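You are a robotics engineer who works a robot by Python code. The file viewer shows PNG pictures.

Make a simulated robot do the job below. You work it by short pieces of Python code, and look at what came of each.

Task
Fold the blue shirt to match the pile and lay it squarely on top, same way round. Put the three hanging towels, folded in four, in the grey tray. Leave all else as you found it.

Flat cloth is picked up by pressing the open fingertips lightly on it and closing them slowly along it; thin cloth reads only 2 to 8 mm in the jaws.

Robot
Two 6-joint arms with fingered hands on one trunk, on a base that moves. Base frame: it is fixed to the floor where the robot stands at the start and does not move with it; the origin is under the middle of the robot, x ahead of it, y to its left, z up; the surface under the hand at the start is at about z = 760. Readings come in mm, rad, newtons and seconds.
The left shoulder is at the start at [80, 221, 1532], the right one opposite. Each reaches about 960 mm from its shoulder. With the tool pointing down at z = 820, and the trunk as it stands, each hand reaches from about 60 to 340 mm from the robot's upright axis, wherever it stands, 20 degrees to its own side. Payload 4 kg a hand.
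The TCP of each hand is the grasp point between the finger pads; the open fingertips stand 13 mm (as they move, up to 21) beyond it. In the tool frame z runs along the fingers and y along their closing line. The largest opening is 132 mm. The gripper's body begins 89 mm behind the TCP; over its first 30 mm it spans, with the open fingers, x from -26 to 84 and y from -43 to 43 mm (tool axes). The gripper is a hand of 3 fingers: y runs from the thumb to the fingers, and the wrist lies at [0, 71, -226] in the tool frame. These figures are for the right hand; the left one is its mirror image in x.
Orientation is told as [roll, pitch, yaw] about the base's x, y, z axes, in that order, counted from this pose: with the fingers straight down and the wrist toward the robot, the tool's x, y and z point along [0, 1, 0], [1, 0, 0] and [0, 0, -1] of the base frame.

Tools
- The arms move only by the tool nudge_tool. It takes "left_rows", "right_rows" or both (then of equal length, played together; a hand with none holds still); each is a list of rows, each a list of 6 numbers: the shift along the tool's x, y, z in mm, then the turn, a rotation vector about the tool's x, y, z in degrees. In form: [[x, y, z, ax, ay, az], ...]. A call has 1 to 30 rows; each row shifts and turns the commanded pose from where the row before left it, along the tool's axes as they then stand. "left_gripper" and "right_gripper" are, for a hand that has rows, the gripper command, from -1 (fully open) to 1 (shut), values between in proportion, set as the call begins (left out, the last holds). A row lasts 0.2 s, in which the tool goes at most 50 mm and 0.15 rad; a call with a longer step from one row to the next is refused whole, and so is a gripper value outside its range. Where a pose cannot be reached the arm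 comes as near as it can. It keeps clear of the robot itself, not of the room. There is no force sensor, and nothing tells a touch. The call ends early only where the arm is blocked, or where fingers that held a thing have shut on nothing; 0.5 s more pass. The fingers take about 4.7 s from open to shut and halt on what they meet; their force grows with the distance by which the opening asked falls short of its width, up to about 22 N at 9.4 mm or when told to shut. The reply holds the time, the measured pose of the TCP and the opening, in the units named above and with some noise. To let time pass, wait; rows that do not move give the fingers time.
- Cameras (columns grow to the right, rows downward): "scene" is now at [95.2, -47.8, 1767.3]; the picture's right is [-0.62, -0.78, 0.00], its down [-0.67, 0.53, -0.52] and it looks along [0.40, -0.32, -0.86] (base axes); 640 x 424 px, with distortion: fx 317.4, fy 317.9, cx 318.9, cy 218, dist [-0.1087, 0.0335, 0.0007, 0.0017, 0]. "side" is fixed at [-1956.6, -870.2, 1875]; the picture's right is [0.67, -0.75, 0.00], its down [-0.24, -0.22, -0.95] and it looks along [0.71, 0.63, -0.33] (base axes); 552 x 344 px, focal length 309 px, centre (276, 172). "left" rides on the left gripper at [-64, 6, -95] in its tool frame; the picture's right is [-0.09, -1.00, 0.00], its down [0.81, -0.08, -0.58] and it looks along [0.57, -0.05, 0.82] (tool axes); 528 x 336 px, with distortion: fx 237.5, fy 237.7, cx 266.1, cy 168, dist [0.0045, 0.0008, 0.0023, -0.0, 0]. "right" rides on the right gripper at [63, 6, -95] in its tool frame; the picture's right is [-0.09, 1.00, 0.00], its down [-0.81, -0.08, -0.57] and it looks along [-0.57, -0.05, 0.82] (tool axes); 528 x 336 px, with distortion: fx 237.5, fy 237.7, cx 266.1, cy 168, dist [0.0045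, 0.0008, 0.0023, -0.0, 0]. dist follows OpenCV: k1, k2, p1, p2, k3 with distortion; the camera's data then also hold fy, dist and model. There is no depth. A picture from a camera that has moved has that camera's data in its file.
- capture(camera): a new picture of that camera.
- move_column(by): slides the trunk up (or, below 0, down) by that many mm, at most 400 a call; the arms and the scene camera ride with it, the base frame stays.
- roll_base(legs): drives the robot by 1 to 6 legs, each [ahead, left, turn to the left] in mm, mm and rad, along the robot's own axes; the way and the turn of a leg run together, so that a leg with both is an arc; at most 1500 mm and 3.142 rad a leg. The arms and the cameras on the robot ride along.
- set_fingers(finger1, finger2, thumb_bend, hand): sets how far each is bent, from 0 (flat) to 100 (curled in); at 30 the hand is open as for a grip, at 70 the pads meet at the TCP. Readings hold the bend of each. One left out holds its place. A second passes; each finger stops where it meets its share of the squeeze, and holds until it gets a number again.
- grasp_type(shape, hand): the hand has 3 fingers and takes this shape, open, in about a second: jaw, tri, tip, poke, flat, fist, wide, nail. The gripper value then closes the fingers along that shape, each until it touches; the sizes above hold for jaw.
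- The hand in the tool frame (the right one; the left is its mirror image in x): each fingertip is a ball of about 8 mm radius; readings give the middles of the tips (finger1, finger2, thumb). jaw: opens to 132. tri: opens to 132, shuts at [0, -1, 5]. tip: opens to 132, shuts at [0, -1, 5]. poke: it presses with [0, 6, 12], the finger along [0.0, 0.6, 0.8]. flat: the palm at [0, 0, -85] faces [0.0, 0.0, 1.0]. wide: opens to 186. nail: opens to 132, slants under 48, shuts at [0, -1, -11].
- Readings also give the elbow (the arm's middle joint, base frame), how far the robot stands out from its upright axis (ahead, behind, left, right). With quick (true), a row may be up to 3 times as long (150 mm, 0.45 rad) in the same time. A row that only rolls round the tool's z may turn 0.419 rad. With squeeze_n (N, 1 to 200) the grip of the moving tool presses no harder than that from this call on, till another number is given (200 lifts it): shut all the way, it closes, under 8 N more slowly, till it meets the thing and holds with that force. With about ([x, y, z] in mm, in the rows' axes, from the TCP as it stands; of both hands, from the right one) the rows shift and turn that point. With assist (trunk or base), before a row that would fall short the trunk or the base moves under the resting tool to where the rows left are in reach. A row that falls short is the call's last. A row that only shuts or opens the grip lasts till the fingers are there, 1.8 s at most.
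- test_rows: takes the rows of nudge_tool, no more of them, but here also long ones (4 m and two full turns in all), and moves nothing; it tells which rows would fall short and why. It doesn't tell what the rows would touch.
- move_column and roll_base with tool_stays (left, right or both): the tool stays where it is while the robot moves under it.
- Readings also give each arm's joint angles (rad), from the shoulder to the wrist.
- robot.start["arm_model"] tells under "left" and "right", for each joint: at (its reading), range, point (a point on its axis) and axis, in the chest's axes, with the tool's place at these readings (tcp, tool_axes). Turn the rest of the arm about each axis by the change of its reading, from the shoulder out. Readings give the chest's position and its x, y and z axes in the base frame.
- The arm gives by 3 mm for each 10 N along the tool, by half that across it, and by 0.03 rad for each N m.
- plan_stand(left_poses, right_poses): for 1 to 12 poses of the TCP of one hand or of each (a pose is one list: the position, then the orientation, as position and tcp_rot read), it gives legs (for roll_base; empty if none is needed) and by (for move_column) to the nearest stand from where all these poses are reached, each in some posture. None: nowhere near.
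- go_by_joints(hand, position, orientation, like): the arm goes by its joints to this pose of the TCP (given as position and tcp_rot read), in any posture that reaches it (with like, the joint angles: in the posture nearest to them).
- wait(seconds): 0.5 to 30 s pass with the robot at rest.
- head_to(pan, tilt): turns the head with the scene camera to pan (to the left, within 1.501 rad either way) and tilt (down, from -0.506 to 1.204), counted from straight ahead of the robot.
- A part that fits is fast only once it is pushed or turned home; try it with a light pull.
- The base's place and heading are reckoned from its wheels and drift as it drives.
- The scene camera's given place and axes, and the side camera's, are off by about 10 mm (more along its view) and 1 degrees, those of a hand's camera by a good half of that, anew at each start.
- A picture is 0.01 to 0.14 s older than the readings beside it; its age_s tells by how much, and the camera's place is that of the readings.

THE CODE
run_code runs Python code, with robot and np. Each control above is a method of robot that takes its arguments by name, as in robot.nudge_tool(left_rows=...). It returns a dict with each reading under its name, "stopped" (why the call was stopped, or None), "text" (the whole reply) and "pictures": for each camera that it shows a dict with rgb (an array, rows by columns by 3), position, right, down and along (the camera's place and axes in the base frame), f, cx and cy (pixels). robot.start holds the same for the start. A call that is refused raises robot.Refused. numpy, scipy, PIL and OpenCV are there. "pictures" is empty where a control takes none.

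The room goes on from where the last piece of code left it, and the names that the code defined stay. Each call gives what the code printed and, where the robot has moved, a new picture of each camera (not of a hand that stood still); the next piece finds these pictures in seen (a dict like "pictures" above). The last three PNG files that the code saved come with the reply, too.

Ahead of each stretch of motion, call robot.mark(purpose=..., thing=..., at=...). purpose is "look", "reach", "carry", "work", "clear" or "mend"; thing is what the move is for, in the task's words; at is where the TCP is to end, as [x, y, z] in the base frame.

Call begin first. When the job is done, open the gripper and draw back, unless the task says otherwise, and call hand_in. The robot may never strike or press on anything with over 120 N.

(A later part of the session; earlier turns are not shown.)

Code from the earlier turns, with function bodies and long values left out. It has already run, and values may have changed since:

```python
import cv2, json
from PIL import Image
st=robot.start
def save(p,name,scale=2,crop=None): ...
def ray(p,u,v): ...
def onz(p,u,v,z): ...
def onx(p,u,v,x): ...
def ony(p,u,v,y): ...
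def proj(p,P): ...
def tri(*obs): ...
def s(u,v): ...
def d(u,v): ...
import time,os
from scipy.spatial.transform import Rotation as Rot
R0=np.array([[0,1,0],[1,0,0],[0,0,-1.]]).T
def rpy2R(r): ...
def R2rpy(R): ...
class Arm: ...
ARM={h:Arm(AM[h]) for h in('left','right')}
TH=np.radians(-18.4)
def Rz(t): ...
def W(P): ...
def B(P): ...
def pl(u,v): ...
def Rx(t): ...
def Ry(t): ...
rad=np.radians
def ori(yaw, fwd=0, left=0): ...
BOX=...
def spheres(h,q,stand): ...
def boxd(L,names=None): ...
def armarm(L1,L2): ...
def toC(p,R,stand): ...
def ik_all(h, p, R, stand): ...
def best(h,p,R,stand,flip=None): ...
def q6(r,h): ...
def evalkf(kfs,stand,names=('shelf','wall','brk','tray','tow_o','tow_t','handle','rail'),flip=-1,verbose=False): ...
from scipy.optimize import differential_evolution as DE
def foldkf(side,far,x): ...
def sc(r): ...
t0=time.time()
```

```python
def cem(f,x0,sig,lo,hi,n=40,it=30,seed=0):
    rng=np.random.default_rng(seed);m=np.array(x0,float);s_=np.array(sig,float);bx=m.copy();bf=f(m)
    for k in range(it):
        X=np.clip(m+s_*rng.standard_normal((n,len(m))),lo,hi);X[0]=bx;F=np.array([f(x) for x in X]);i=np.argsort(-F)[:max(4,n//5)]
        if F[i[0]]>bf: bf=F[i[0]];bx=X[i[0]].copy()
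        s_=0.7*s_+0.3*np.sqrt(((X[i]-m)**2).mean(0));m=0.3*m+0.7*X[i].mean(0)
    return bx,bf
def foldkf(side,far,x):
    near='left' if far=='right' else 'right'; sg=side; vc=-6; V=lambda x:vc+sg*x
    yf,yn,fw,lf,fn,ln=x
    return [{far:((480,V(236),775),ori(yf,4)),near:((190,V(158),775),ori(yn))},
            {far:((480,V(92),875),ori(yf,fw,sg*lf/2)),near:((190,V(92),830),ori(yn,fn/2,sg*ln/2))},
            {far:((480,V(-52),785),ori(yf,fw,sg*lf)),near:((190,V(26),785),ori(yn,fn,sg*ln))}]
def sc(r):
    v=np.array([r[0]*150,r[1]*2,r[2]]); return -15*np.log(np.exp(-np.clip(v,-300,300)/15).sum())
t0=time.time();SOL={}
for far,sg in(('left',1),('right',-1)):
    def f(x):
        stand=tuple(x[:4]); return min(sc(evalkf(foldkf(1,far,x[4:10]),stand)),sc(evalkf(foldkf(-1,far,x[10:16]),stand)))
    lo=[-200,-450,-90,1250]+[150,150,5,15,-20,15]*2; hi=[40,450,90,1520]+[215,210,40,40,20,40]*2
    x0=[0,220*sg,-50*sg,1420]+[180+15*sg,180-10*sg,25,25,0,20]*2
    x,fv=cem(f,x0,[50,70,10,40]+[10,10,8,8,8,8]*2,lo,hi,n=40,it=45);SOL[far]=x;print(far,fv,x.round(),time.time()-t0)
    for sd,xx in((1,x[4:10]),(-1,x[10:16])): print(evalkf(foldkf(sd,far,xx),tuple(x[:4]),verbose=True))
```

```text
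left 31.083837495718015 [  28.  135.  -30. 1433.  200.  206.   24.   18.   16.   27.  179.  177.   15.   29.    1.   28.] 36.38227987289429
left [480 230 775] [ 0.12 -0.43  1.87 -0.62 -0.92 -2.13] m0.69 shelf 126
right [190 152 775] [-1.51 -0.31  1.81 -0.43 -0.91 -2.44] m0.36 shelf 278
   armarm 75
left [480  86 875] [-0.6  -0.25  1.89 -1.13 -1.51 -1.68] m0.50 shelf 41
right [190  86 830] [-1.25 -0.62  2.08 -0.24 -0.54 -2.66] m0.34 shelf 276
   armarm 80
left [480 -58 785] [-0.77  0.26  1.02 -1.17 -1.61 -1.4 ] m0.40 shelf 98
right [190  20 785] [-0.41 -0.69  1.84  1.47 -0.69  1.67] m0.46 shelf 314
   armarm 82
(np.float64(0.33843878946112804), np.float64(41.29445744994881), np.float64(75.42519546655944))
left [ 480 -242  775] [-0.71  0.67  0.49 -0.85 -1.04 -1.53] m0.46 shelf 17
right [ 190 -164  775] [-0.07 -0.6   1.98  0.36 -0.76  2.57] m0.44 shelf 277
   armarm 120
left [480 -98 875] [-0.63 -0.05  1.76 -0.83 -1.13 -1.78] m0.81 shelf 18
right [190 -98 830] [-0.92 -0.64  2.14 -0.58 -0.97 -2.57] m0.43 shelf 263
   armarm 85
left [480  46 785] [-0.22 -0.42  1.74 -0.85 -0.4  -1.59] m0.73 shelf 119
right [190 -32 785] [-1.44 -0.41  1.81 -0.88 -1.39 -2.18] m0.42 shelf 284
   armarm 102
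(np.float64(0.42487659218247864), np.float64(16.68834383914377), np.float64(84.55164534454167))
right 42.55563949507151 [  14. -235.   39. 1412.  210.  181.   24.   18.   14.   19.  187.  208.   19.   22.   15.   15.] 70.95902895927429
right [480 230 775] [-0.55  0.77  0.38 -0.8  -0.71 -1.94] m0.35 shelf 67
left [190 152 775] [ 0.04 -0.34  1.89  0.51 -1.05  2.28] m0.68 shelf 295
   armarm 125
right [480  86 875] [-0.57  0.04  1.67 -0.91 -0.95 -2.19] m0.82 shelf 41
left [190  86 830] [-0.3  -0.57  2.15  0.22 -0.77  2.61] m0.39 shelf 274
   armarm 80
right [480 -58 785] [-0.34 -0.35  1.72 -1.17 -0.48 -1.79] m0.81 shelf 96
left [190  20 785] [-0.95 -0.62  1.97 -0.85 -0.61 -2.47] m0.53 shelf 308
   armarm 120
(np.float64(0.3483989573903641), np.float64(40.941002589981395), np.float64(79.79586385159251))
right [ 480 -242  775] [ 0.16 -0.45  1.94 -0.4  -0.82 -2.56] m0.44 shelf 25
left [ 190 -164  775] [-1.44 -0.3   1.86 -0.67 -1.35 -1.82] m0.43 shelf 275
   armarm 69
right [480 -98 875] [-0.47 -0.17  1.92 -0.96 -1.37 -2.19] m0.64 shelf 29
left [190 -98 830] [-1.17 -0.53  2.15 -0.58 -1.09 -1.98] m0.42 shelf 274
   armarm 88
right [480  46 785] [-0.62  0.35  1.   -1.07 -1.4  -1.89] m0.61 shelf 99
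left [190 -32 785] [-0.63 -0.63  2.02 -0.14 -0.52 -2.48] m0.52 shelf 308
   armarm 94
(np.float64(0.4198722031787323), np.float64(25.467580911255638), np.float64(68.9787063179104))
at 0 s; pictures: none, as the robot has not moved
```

```python
from scipy.spatial.transform import Slerp
def interp(kfs,n):
    out=[kfs[0]]
    for a,b in zip(kfs[:-1],kfs[1:]):
        for t in np.linspace(0,1,n+1)[1:]:
            out.append({h:((1-t)*np.array(a[h][0],float)+t*np.array(b[h][0],float),Rot.from_rotvec(t*Rot.from_matrix(b[h][1]@a[h][1].T).as_rotvec()).as_matrix()@a[h][1]) for h in a})
    return out
NAMES=('shelf','wall','brk','tray','tow_o','tow_t','tow_w','handle','rail')
def evalpath(kfs,stand,q0=None,names=NAMES,verbose=False,n=2,flip=-1):
    m=9;c=999;aa=999;Q={} if q0 is None else dict(q0);jump=0
    for kf in (interp(kfs,n) if n>1 else kfs):
        Ls=[];txt=''
        for h,(p,R) in kf.items():
            if h in Q:
                q,er=ARM[h].ik(*toC(p,R,stand),Q[h],it=12,lim=False)
                if er>5e-3:
                    if verbose: print('unreachable',h,p)
                    return -9,-999,-999,9
                jump=max(jump,np.abs(q-Q[h]).max())
            else:
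                q,mm=best(h,p,R,stand,flip)
                if q is None:
                    if verbose: print('unreachable',h,p)
                    return -9,-999,-999,9
            Q[h]=q;mm=ARM[h].margin(q)
            m=min(m,mm);L=spheres(h,q,stand);Ls.append(L);bd=boxd(L,names);c=min(c,min(bd.values()))
            if verbose: txt+='%s %s %s m%.2f %s %.0f | '%(h[0],np.round(p).astype(int),q.round(1),mm,min(bd,key=bd.get),min(bd.values()))
        if len(Ls)==2:
            x=armarm(*Ls);aa=min(aa,x);txt+='aa %.0f'%x
        if verbose: print(txt)
    return m,c,aa,jump
def sc(r):
    v=np.array([r[0]*150,r[1]*2,r[2],(0.9-r[3])*150]); return -15*np.log(np.exp(-np.clip(v,-900,300)/15).sum())
t0=time.time()
for far,sg in(('right',-1),):
  for yn0 in(180,0,90):
    def f(x):
        stand=tuple(x[:4]); return min(sc(evalpath(foldkf(1,far,x[4:10]),stand)),sc(evalpath(foldkf(-1,far,x[10:16]),stand)))
    lo=[-200,-500,-90,1250]+[150,yn0-25,5,15,-20,10]*2; hi=[40,450,90,1520]+[215,yn0+25,40,40,20,40]*2
    x0=[-20,250*sg,-45*sg,1400]+[195,yn0,25,20,0,15]*2
    x,fv=cem(f,x0,[50,70,10,40]+[10,10,8,8,8,8]*2,lo,hi,n=30,it=30);SOL[far,yn0]=x;print(far,yn0,fv,x.round(),time.time()-t0)
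    for sd,xx in((1,x[4:10]),(-1,x[10:16])): print(np.round(evalpath(foldkf(sd,far,xx),tuple(x[:4])),2))
```

```text
right 180 38.80718879112956 [  27. -233.   44. 1396.  213.  159.   25.   19.   13.   11.  187.  203.   19.   17.   13.   11.] 27.273608207702637
[ 0.4  42.7  80.36  0.59]
[ 0.38 26.21 66.26  0.44]
right 0 -1.680758719330494 [  20. -177.   52. 1520.  215.   25.   15.   21.   18.   24.  171.   25.   14.   22.   16.   13.] 53.26208543777466
[ 0.07 13.27 17.02  0.69]
[ 0.16 14.75  6.35  0.63]
right 90 41.49476849899277 [  -2. -172.   45. 1454.  215.  115.   24.   16.    6.   13.  168.  114.   19.   15.   15.   23.] 79.70297122001648
[ 0.42 38.86 67.16  0.55]
[ 0.54 27.04 59.58  0.46]
at 0 s; pictures: none, as the robot has not moved
```

```python
def cap(cam,n=1):
    acc=None;ps=[]
    for i in range(n):
        r=robot.capture(camera=cam);p=r['pictures'][cam];ps.append(p)
        acc=p['rgb'].astype(float) if acc is None else acc+p['rgb']
    p=dict(ps[-1]);p['rgb']=(acc/n).round().astype(np.uint8)
    for k in('position','right','down','along'): p[k]=np.mean([x[k] for x in ps],0)
    p['r']={k:v for k,v in r.items() if k not in('pictures','text')}
    return p
S0=cap('scene',6);D0=cap('side',6);print(S0['r']['time'],S0['position'],S0['along'],S0['r']['left_position'],S0['r']['right_position'])
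def ortho(p,z,u0,u1,v0,v1,res=1.0,grid=50,gain=1.0):
    us=np.arange(u1,u0,-res);vs=np.arange(v1,v0,-res);U,V=np.meshgrid(us,vs,indexing='ij')
    P=B(np.stack([U.ravel(),V.ravel(),np.full(U.size,z)],1));px=proj(p,P).astype(np.float32)
    c=(P-p['position']);dep=c@p['along'];px[dep<0.45*np.linalg.norm(c,axis=1)]=-10
    im=cv2.remap(p['rgb'],px[:,0].reshape(U.shape),px[:,1].reshape(U.shape),cv2.INTER_CUBIC)
    if gain!=1: im=(255*(im/255.)**(1/gain)).astype(np.uint8)
    if grid:
        for u in range(int(np.ceil(u0/grid))*grid,int(u1)+1,grid):
            y=int(round((u1-u)/res));cv2.putText(im,str(u),(2,y-2),0,0.4,(255,255,0),1)
            for v in range(int(np.ceil(v0/grid))*grid,int(v1)+1,grid):
                x=int(round((v1-v)/res));cv2.drawMarker(im,(x,y),(255,255,0),cv2.MARKER_CROSS,5,1)
        for v in range(int(np.ceil(v0/grid))*grid,int(v1)+1,grid): cv2.putText(im,str(v),(int((v1-v)/res)-12,12),0,0.4,(255,255,0),1)
    return im
Image.fromarray(ortho(S0,762,90,750,-340,330,0.7,gain=1.3)).save('o1.png')
Image.fromarray(ortho(S0,1105,440,760,-380,70,0.5,gain=1.3)).save('o2.png')
```

```text
Traceback (most recent call last):
  File "code9", line 11, in <module>
    S0=cap('scene',6);D0=cap('side',6);print(S0['r']['time'],S0['position'],S0['along'],S0['r']['left_position'],S0['r']['right_position'])
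                                             ~~~~~~~^^^^^^^^
KeyError: 'time'
at 0 s; pictures: none, as the robot has not moved
```

```python
print(S0['r'],S0['position'],S0['along'])
def ortho(p,z,u0,u1,v0,v1,res=1.0,grid=50,gain=1.0):
    us=np.arange(u1,u0,-res);vs=np.arange(v1,v0,-res);U,V=np.meshgrid(us,vs,indexing='ij')
    P=B(np.stack([U.ravel(),V.ravel(),np.full(U.size,z)],1));px=proj(p,P).astype(np.float32)
    c=(P-p['position']);dep=c@p['along'];px[dep<0.45*np.linalg.norm(c,axis=1)]=-10
    im=cv2.remap(p['rgb'],px[:,0].reshape(U.shape),px[:,1].reshape(U.shape),cv2.INTER_CUBIC)
    if gain!=1: im=(255*(im/255.)**(1/gain)).astype(np.uint8)
    if grid:
        for u in range(int(np.ceil(u0/grid))*grid,int(u1)+1,grid):
            y=int(round((u1-u)/res));cv2.putText(im,str(u),(2,y-2),0,0.4,(255,255,0),1)
            for v in range(int(np.ceil(v0/grid))*grid,int(v1)+1,grid):
                x=int(round((v1-v)/res));cv2.drawMarker(im,(x,y),(255,255,0),cv2.MARKER_CROSS,5,1)
        for v in range(int(np.ceil(v0/grid))*grid,int(v1)+1,grid): cv2.putText(im,str(v),(int((v1-v)/res)-12,12),0,0.4,(255,255,0),1)
    return im
Image.fromarray(ortho(S0,762,90,750,-340,330,0.7,gain=1.3)).save('o1.png')
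Image.fromarray(ortho(S0,1105,440,760,-380,70,0.5,gain=1.3)).save('o2.png')
```

```text
{'stopped': None, 'taken': ''} [  95.2  -47.8 1767.3] [ 0.4  -0.32 -0.86]
at 0 s; pictures: o1.png, o2.png
```

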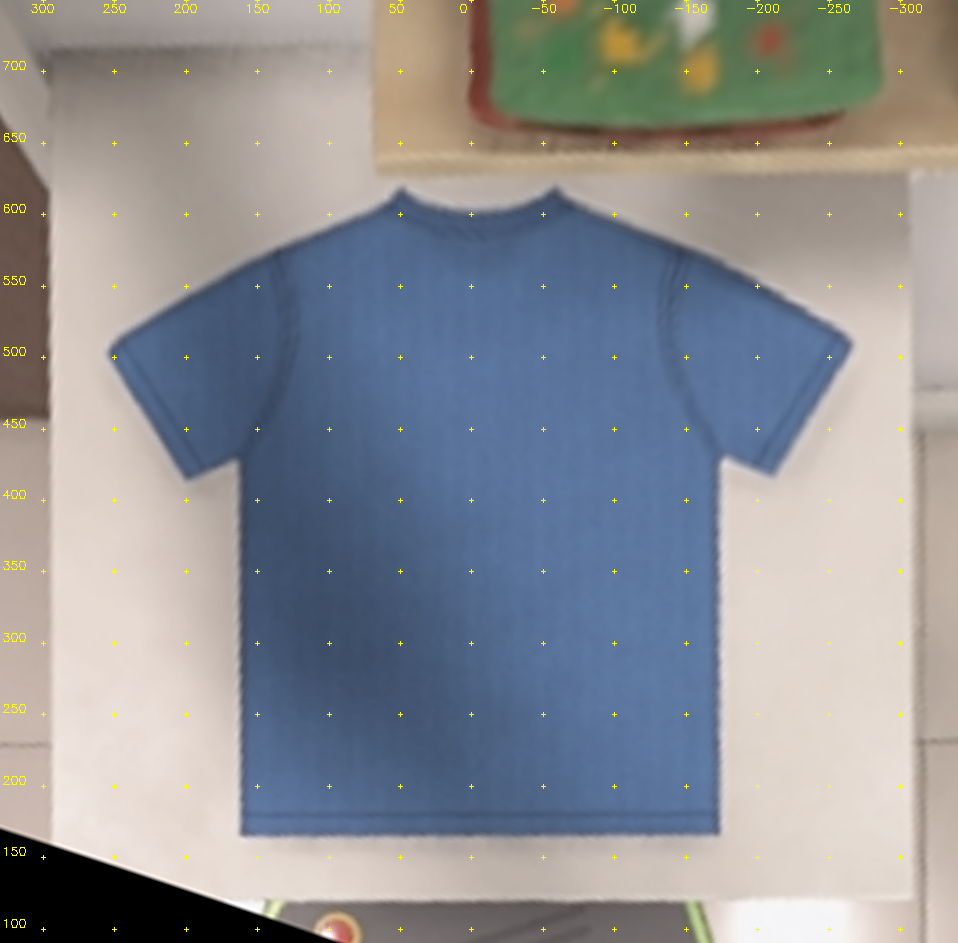

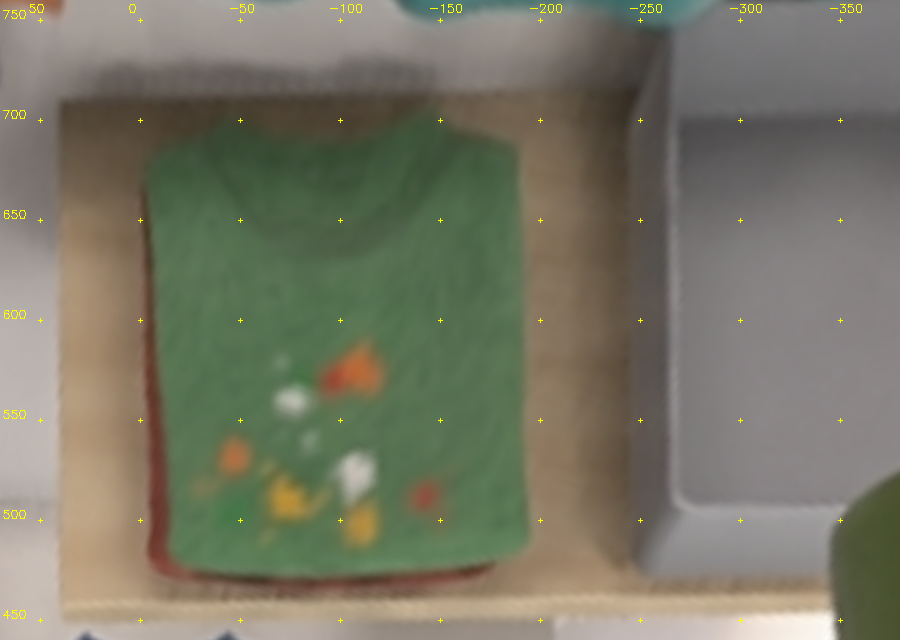

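```python
STAND=(15,-220,45,1532)
def fkW(h,q,stand):
    p,R,_,_=ARM[h].fk(q);M=Rz(rad(stand[2]));return M@p+np.array([stand[0],stand[1],stand[3]]),M@R
qR0=q6(st,'right');qL0=q6(st,'left')
# ready poses (trunk then sinks 130)
stl=(15,-220,45,1402)
qRf,m=best('right',(440,190,900),ori(213,10),stl,-1);qLf,m2=best('left',(150,150,900),ori(160),stl,-1);print(qRf,m,qLf,m2)
p0=fkW('right',qR0,STAND)[0];p1=fkW('right',qRf,STAND)[0]
for t in np.linspace(0,1,11):
    qr=qR0+(qRf-qR0)*t;ql=qL0+(qLf-qL0)*t;Lr=spheres('right',qr,STAND);Ll=spheres('left',ql,STAND);bd=boxd(Lr);p=fkW('right',qr,STAND)[0]
    e=(p1-p0)/np.linalg.norm(p1-p0)
    print('%.1f'%t,p.round(),fkW('left',ql,STAND)[0].round(),min(bd,key=bd.get),round(min(bd.values())),'aa',round(armarm(Lr,Ll)),'dev',round(np.linalg.norm(np.cross(p-p0,e))))
import inspect
for n in('nudge_tool','test_rows','go_by_joints','roll_base','mark'):
    try: print(n,inspect.signature(getattr(robot,n)))
    except Exception as e: print(n,e)
```

```text
[-0.54  0.3   1.54 -0.63 -1.26 -2.41] 0.5884995775181743 [ 0.04 -0.32  2.26  0.63 -1.62  2.11] 0.30101979227292874
0.0 [ 345. -270. 1684.] [ 370.  447. 1026.] rail 76 aa 332 dev 0
0.1 [ 292. -257. 1724.] [ 353.  439. 1015.] tow_t 30 aa 332 dev 60
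0.2 [ 272. -217. 1800.] [ 332.  426. 1005.] tow_t -1 aa 332 dev 128
0.3 [ 296. -137. 1877.] [308. 407. 997.] tow_t 13 aa 332 dev 224
0.4 [ 357.  -15. 1915.] [283. 384. 992.] tow_t 40 aa 318 dev 342
0.5 [ 431.  132. 1882.] [257. 355. 988.] tow_o 59 aa 277 dev 450
0.6 [ 494.  271. 1767.] [232. 321. 988.] tow_o 71 aa 245 dev 504
0.7 [ 525.  363. 1584.] [208. 283. 991.] tow_o 21 aa 222 dev 477
0.8 [ 519.  381. 1371.] [186. 242. 999.] tow_o 19 aa 192 dev 366
0.9 [ 486.  317. 1174.] [ 167.  197. 1011.] tow_o 68 aa 148 dev 193
1.0 [ 440.  190. 1030.] [ 150.  150. 1030.] shelf 85 aa 99 dev 0
nudge_tool (**given)
test_rows (**given)
go_by_joints (**given)
roll_base (**given)
mark (**given)
at 0 s; pictures: none, as the robot has not moved
```

```python
from scipy.interpolate import CubicSpline, PchipInterpolator
def bodyd(h,q):
    L=spheres(h,q,(0,0,0,0)); Hn=L[-14:]; F=L[10:]
    out=[(np.linalg.norm(F[:,:3]-np.array([50,-15,235]),axis=1)-F[:,3]-85).min()]
    for lo,hi in(([-150,-290,-60],[125,290,170]),([-210,-140,-1500],[-50,140,0])):
        dd=np.maximum(np.array(lo)-F[:,:3],F[:,:3]-np.array(hi)); out.append((np.linalg.norm(np.maximum(dd,0),axis=1)+np.minimum(dd.max(1),0)-F[:,3]).min())
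    out.append(armarm(L[-8:],L[:5]))
    return min(out)
print(bodyd('right',qR0))
STAND=(5,-220,45,1532);stl=(5,-220,45,1402)
qRf,m=best('right',(430,170,900),ori(213,10),stl,-1);qLf,m2=best('left',(150,170,880),ori(160),stl,-1)
def jp(x,n=16):
    return CubicSpline([0,1/3,2/3,1],np.array([qR0,x[:6],x[6:],qRf]),bc_type='natural')(np.linspace(0,1,n))
def f(x,verbose=False):
    Q=jp(x);pen=0;P=[]
    for i,q in enumerate(Q):
        t=i/(len(Q)-1);Lr=spheres('right',q,STAND);Ll=spheres('left',qL0+(qLf-qL0)*t,STAND);bd=boxd(Lr);c=min(bd.values());b=bodyd('right',q);a=armarm(Lr,Ll)
        pen+=max(0,70-c)*10+max(0,35-b)*10+max(0,80-a)*10+max(0,0.12-ARM['right'].margin(q))*3000;P.append(fkW('right',q,STAND)[0])
        if verbose: print(P[-1].round(),q.round(2),min(bd,key=bd.get),round(c),'body',round(b),'aa',round(a))
    ln=np.linalg.norm(np.diff(P,axis=0),axis=1).sum()
    if verbose: print(ln)
    return -(pen+ln+150*np.linalg.norm(np.diff(Q,axis=0),axis=1).sum())
x0=np.r_[-0.45,1.1,2.1,-0.3,1.3,-0.8, -0.55,0.1,2.1,-0.7,0.2,-1.6]
x,fv=cem(f,x0,[0.2]*12,-3,3,n=36,it=35);XU=x;f(x,True)
```

```text
37.32815171927227
[ 335. -270. 1684.] [ 0.25  1.68  2.09  0.16  1.83 -0.15] rail 78 body 37 aa 332
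[ 327. -259. 1689.] [ 0.12  1.64  2.07  0.21  1.8  -0.24] tow_t 74 body 45 aa 332
[ 319. -249. 1692.] [ 0.01  1.59  2.05  0.26  1.75 -0.34] tow_t 72 body 54 aa 332
[ 311. -240. 1693.] [-0.1   1.52  2.05  0.29  1.7  -0.44] tow_t 70 body 63 aa 332
[ 304. -231. 1690.] [-0.18  1.39  2.06  0.32  1.62 -0.55] tow_t 74 body 72 aa 324
[ 298. -222. 1684.] [-0.24  1.21  2.09  0.33  1.52 -0.66] tow_t 94 body 83 aa 295
[ 292. -208. 1676.] [-0.27  0.97  2.15  0.33  1.38 -0.79] tow_t 119 body 98 aa 266
[ 289. -182. 1671.] [-0.27  0.69  2.22  0.3   1.21 -0.94] pile 132 body 111 aa 238
[ 292. -135. 1665.] [-0.27  0.41  2.28  0.26  1.01 -1.09] tow_t 108 body 138 aa 233
[ 307.  -58. 1639.] [-0.26  0.17  2.32  0.19  0.77 -1.26] tow_t 119 body 187 aa 246
[ 331.   38. 1574.] [-0.27 -0.01  2.31  0.1   0.5  -1.43] tow_t 133 body 214 aa 260
[ 357.  136. 1464.] [-0.29 -0.08  2.24 -0.01  0.19 -1.62] tow_t 142 body 200 aa 234
[ 382.  207. 1321.] [-0.34 -0.07  2.13 -0.15 -0.15 -1.82] tow_o 131 body 203 aa 168
[ 404.  234. 1179.] [-0.39 -0.    1.98 -0.29 -0.52 -2.02] shelf 102 body 224 aa 166
[ 423.  217. 1074.] [-0.46  0.11  1.8  -0.45 -0.89 -2.23] shelf 70 body 258 aa 129
[ 430.  170. 1030.] [-0.53  0.25  1.61 -0.62 -1.27 -2.43] shelf 72 body 287 aa 98
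986.481578845388
at 0 s; pictures: none, as the robot has not moved
```

```python
OFF=np.zeros(3)
def W(P): return (np.array(P,float)-OFF)@Rz(TH)
def B(P): return np.array(P,float)@Rz(TH).T+OFF
LAST=dict(st);CMD={}
def upd(r):
    LAST.update({k:v for k,v in r.items() if k not in('pictures','text')}); return r
def measB(h): return np.array(LAST[h+'_position'],float),rpy2R(LAST[h+'_tcp_rot'])
def meas(h):
    p,R=measB(h);return W(p),Rz(TH).T@R
def sync(hs=('left','right')):
    for h in hs: CMD[h]=measB(h)
def cmd(h): return W(CMD[h][0]),Rz(TH).T@CMD[h][1]
def stand():
    x,y,hd=LAST['robot x, y, heading'];c=LAST['chest position'];w=W([c[0],c[1],0]);return (w[0],w[1],np.degrees(hd-TH),c[2])
def mark(purpose,thing,at): robot.mark(purpose=purpose,thing=thing,at=[round(float(v),1) for v in B(at)])
def legto(u,v,psi):
    x,y,hd=LAST['robot x, y, heading'];t=B([u,v,0]);th=rad(psi)+TH-hd;dl=Rz(hd).T@(t-np.array([x,y,0]))
    V=np.eye(2) if abs(th)<1e-4 else np.array([[np.sin(th),-(1-np.cos(th))],[1-np.cos(th),np.sin(th)]])/th
    a=np.linalg.solve(V,dl[:2]);return [float(a[0]),float(a[1]),float(th)]
def show(r=None):
    if r is not None and r.get('stopped'): print('STOPPED',r['stopped'])
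    for h in('left','right'):
        p,R=meas(h);s_=''
        if h in CMD: s_='err %s rot %.1f'%((p-cmd(h)[0]).round(1),np.degrees(Rot.from_matrix(R@cmd(h)[1].T).magnitude()))
        print(h,p.round(1),s_,'w',LAST[h+'_gripper_width'],'q',q6(LAST,h))
    print('t',LAST['time'],'stand',np.round(stand(),1))
mark('reach','blue shirt',(480,230,800))
r=upd(robot.roll_base(legs=[legto(5,-220,45)]));print(r['text'][:600])
r=upd(robot.head_to(pan=-0.36,tilt=1.1));sync();show(r)
S1=cap('scene',4);save(S1,'s1.png',2.5)
```

```text
time: 2.7
left_position: [485.2, 309.3, 1020.8]
left_tcp_rot: [0.003, -0.497, 0.459]
left_gripper_width: 132.0
left_shape: jaw
left_bend: [30.0, 30.0, 30.0]
left_fingertips: [[-12.0, 73.4, 4.8], [12.2, 75.0, 5.2], [0.5, -74.4, 4.3]]
left_joint angles: [-0.002, 0.641, 0.0, 1.045, -0.003, -1.881, 0.003]
left_elbow: [132.0, 134.0, 1254.0]
right_position: [237.4, -360.2, 1683.1]
right_tcp_rot: [0.0, 0.003, 0.459]
right_gripper_width: 132.0
right_shape: jaw
right_bend: [30.0, 30.0, 28.0]
right_fingertips: [[12.1, 74.1, 4.9], [-11.6, 73.9, 4.7], [-0.2, -75.6, 4.8]]
right_joint angles: [0.248, 1.676,
left [ 362.8  445.5 1021.3] err [0. 0. 0.] rot 0.0 w 132.0 q [-0.    0.64  1.04 -0.   -1.88  0.  ]
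right [ 339.1 -268.1 1682.8] err [0. 0. 0.] rot 0.0 w 132.0 q [ 0.24  1.68  2.09  0.16  1.83 -0.15]
t 3.9 stand [   4.1 -220.3   44.6 1532.2]
at 4 s; pictures: scene, right, left, side, s1.png
```

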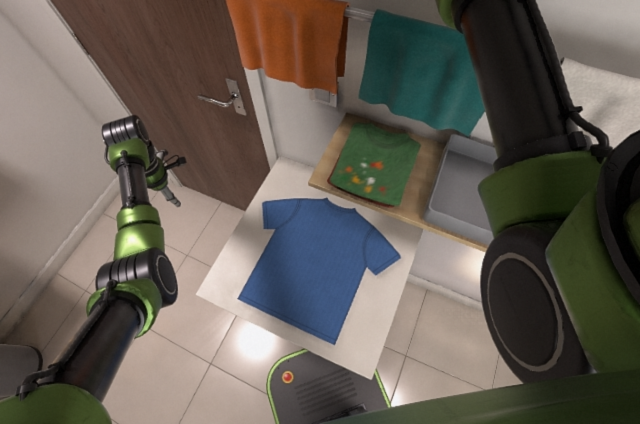

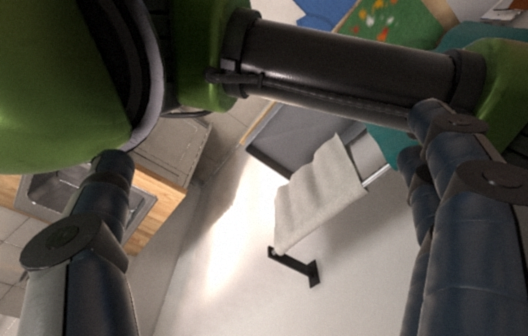

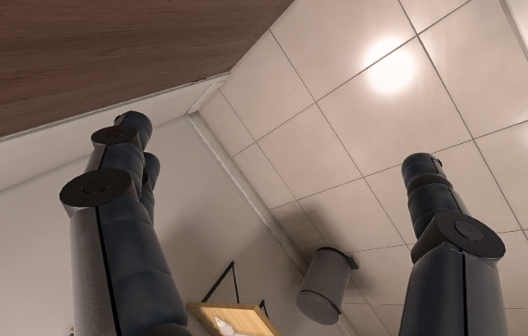

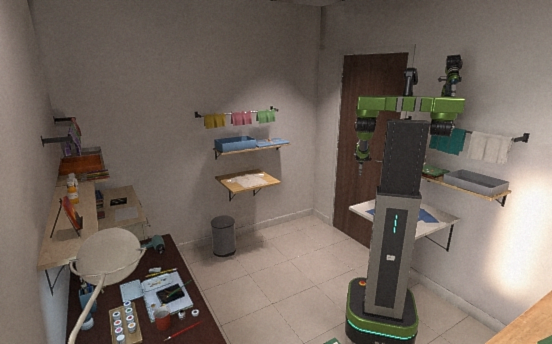

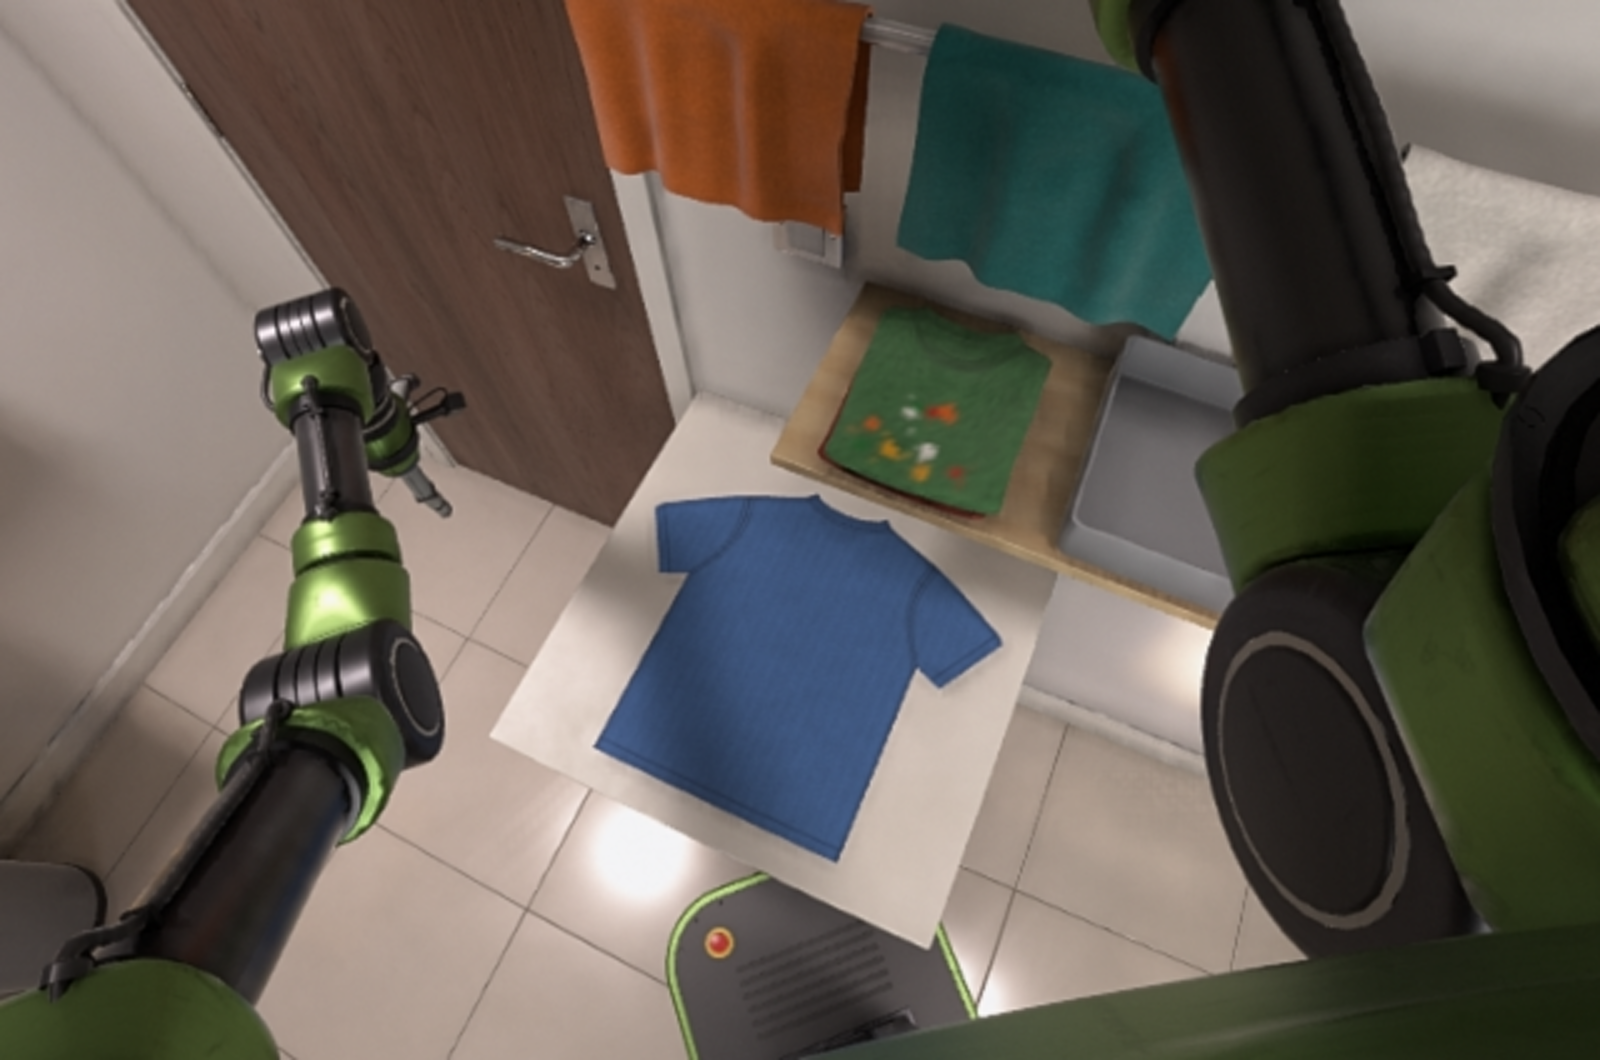

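```python
def k(p,u,v,sc=2.5): return (p,(u+.5)/sc-.5,(v+.5)/sc-.5)
PAIRS=dict(tabFR=((1022,902),(929,949)),tabBL=((445,633),(696,392)),hemR=((904,905),(837,861)),hemL=((632,1011),(594,746)),slL2=((498,762),(657,506)),slR2=((867,632),(1002,644)),neckL=((626,638),(817,494)),neckR=((704,614),(887,521)),
 shFL=((613,626),(771,457)),shBL=((559,428),(865,281)),white=((741,525),(927,452)),white2=((699,505),(909,412)),orange=((680,536),(872,424)),red=((778,524),(957,473)),trayFL=((893,490),(1075,516)),
 tealTL=((566,162),(941,26)),tealBL=((610,374),(897,245)),orBR=((551,399),(839,235)),orBRb=((543,351),(860,191)),orTR=((487,184),(868,6)),orBL=((272,478),(610,166)),tealBR=((874,307),(1174,341)))
for n,(a,b) in PAIRS.items():
    P,e=tri(k(S0,*a),k(S1,*b));print(n,W(P).round(),e)
def resample(paths,maxd=40,maxa=0.135):
    # paths: {hand:[(p,R),...]} dense and of equal length -> fewest equal steps
    n=len(next(iter(paths.values())));c=np.zeros(n)
    for i in range(1,n):
        c[i]=c[i-1]+max(1e-9,max(max(np.linalg.norm(P[i][0]-P[i-1][0])/maxd,Rot.from_matrix(P[i][1]@P[i-1][1].T).magnitude()/maxa) for P in paths.values()))
    m=max(1,int(np.ceil(c[-1]-1e-6)));ts=np.interp(np.linspace(0,c[-1],m+1)[1:],c,np.arange(n));out={}
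    for h,P in paths.items():
        sl=Slerp(np.arange(n),Rot.from_matrix([x[1] for x in P]));pp=np.array([x[0] for x in P])
        out[h]=[(np.array([np.interp(t,np.arange(n),pp[:,j]) for j in range(3)]),sl(min(t,n-1)).as_matrix()) for t in ts]
    return out
def mkrows(poses,start=None):
    kw={};end={}
    for h,P in poses.items():
        p,R=CMD[h] if start is None else start[h];rows=[]
        for pw,Rw in P:
            pb,Rb=B(pw),Rz(TH)@Rw
            rows.append([float(v) for v in np.r_[R.T@(pb-p),np.degrees(Rot.from_matrix(R.T@Rb).as_rotvec())]]);p,R=pb,Rb
        kw[h+'_rows']=rows;end[h]=(p,R)
    return kw,end
def play(poses,grip=None,quiet=False,**extra):
    n=len(next(iter(poses.values())));r=None;nc=int(np.ceil(n/30));sz=int(np.ceil(n/nc))
    for i in range(0,n,sz):
        kw,end=mkrows({h:P[i:i+sz] for h,P in poses.items()})
        if grip and i==0:
            for h,g in grip.items(): kw[h+'_gripper']=float(g)
        r=upd(robot.nudge_tool(**kw,**extra));CMD.update(end)
        if r['stopped']:
            print('STOPPED',r['stopped']);show();sync(poses.keys());return r
    if not quiet: show(r)
    return r
def test(poses):
    kw,_=mkrows({h:P[:30] for h,P in poses.items()});return robot.test_rows(**kw)
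def blend(P,h):
    # shift a model path so that it starts at the commanded pose
    p0,R0_=cmd(h);dp=p0-P[0][0];dr=Rot.from_matrix(R0_@P[0][1].T).as_rotvec();n=len(P)-1
    return [(p+dp*(1-i/n),Rot.from_rotvec(dr*(1-i/n)).as_matrix()@R) for i,(p,R) in enumerate(P)]
sd=stand();Q=jp(XU,61)
UN=resample({'right':blend([fkW('right',q,sd) for q in Q],'right'),'left':blend([fkW('left',qL0+(qLf-qL0)*t,sd) for t in np.linspace(0,1,61)],'left')},maxd=48,maxa=0.147)
print(len(UN['right']));print(test(UN)['text'])
```

```text
tabFR [ 130. -314.  743.] [10.3, 10.3]
tabBL [731. 299. 747.] [9.3, 9.3]
hemR [ 177. -177.  753.] [10.0, 10.0]
hemL [176. 159. 758.] [10.3, 10.3]
slL2 [516. 253. 755.] [11.8, 11.8]
slR2 [ 526. -274.  746.] [8.1, 8.1]
neckL [640.  51. 738.] [10.6, 10.6]
neckR [622. -64. 770.] [10.6, 10.6]
shFL [ 482.   39. 1072.] [6.3, 6.3]
shBL [ 745.   41. 1078.] [7.8, 7.8]
white [ 526. -109. 1113.] [6.9, 6.9]
white2 [ 562.  -77. 1114.] [7.1, 7.1]
orange [ 532.  -49. 1116.] [7.0, 7.0]
red [ 514. -144. 1114.] [7.1, 7.1]
trayFL [ 497. -257. 1140.] [7.6, 7.6]
tealTL [ 621.  -37. 1461.] [3.9, 3.9]
tealBL [ 613.  -28. 1269.] [6.3, 6.3]
orBR [ 612.   26. 1260.] [6.8, 6.8]
orBRb [ 645.   21. 1285.] [7.0, 7.0]
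orTR [ 623.   18. 1460.] [5.7, 5.7]
orBL [ 618.  270. 1256.] [7.1, 7.1]
tealBR [ 610. -274. 1269.] [5.2, 5.2]
44
every row is in reach
left fingertips at the last pose, as now bent (base frame): [[247.0, 270.0, 996.0], [226.0, 260.0, 991.0], [305.0, 136.0, 961.0]]
right fingertips at the last pose, as now bent (base frame): [[342.0, 60.0, 1383.0], [329.0, 53.0, 1402.0], [461.0, 19.0, 1464.0]]
at 4 s; pictures: scene, side
```

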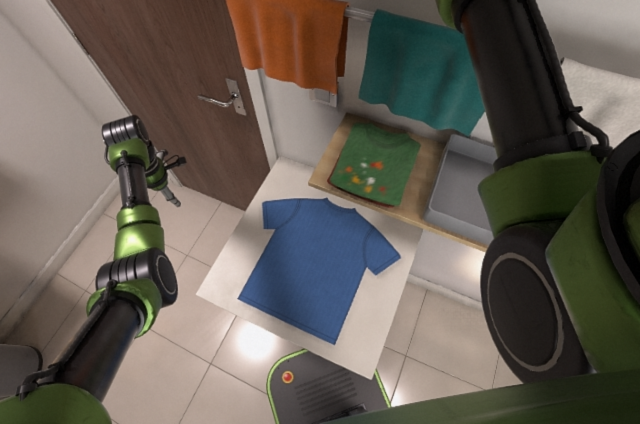

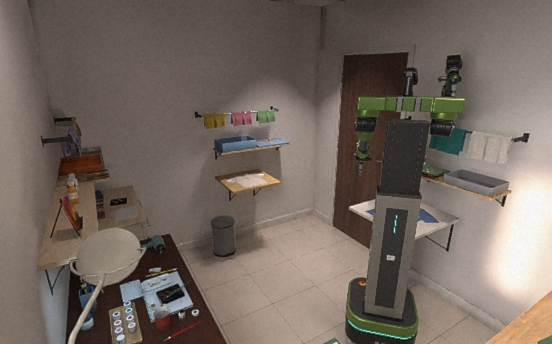

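```python
def gv(w): return float(np.clip(1-2*w/132,-1,1))
mark('reach','blue shirt',(430,170,900))
r=play(UN,grip={'left':gv(40),'right':gv(40)})
for h in('left','right'): print(h,LAST[h+'_fingertips'],LAST[h+'_bend'])
```

```text
left [ 151.3  168.  1010.3] err [-0.7 -0.6  0.1] rot 0.2 w 39.6 q [ 0.05 -0.28  2.18  0.64 -1.59  2.07]
right [ 430.6  166.4 1031.1] err [-1.4 -0.2  0.9] rot 0.4 w 39.8 q [-0.53  0.25  1.62 -0.62 -1.28 -2.43]
t 15.7 stand [   1.5 -220.8   44.6 1532.2]
left [[-12.9, 27.9, 5.0], [12.9, 27.4, 4.2], [-0.7, -29.4, 4.4]] [58.0, 58.0, 58.0]
right [[11.7, 27.7, 4.9], [-11.4, 28.2, 5.3], [-0.5, -29.1, 4.1]] [58.0, 58.0, 58.0]
at 16 s; pictures: scene, right, left, side
```

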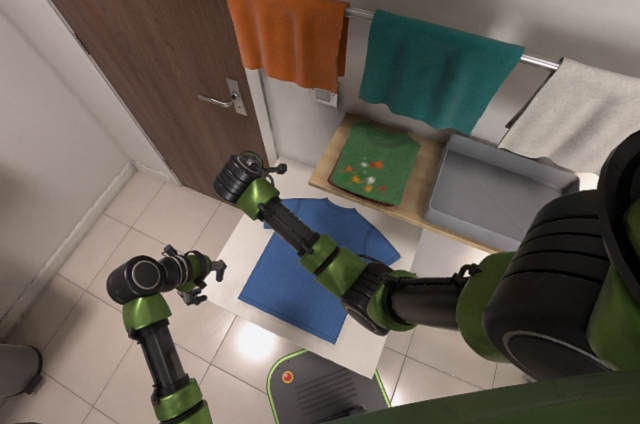

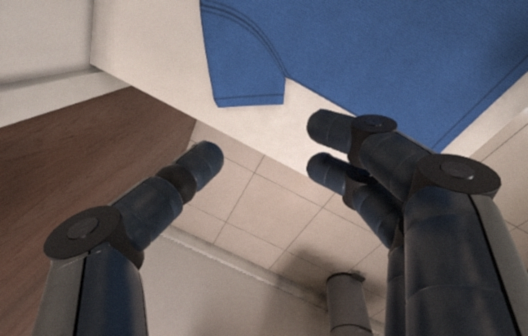

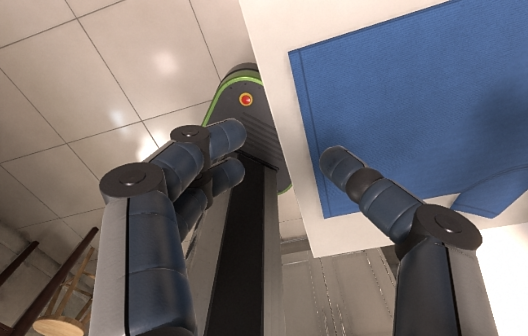

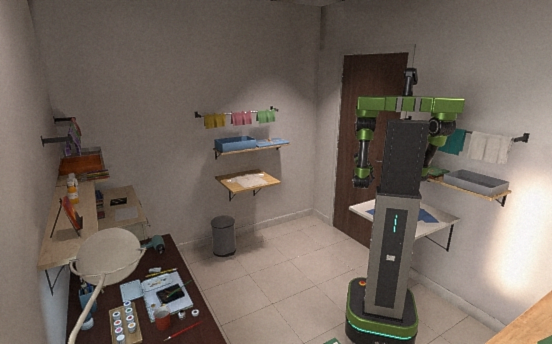

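```python
def capall(n=3,cams=('scene','left','right')):
    o={c:cap(c,n) for c in cams}
    for c in o: o[c]['cam']=c;o[c]['st']=dict(LAST)
    return o
C2=capall()
S0['cam']=S1['cam']='scene'
def column(by,**kw):
    z0=LAST['chest position'][2];r=upd(robot.move_column(by=by,**kw));sync();show(r);return r
column(-130)
C3=capall()
save(C2['left'],'a.png',2.5);save(C2['right'],'b.png',2.5);save(C2['scene'],'c.png',2.5)
```

```text
left [151.3 168.4 881.1] err [0. 0. 0.] rot 0.0 w 39.6 q [ 0.05 -0.28  2.18  0.64 -1.59  2.07]
right [430.6 166.4 901.6] err [0. 0. 0.] rot 0.0 w 39.8 q [-0.53  0.25  1.63 -0.62 -1.28 -2.43]
t 17.8 stand [   1.6 -220.8   44.6 1402.7]
at 18 s; pictures: scene, right, left, side, a.png, b.png, c.png
```

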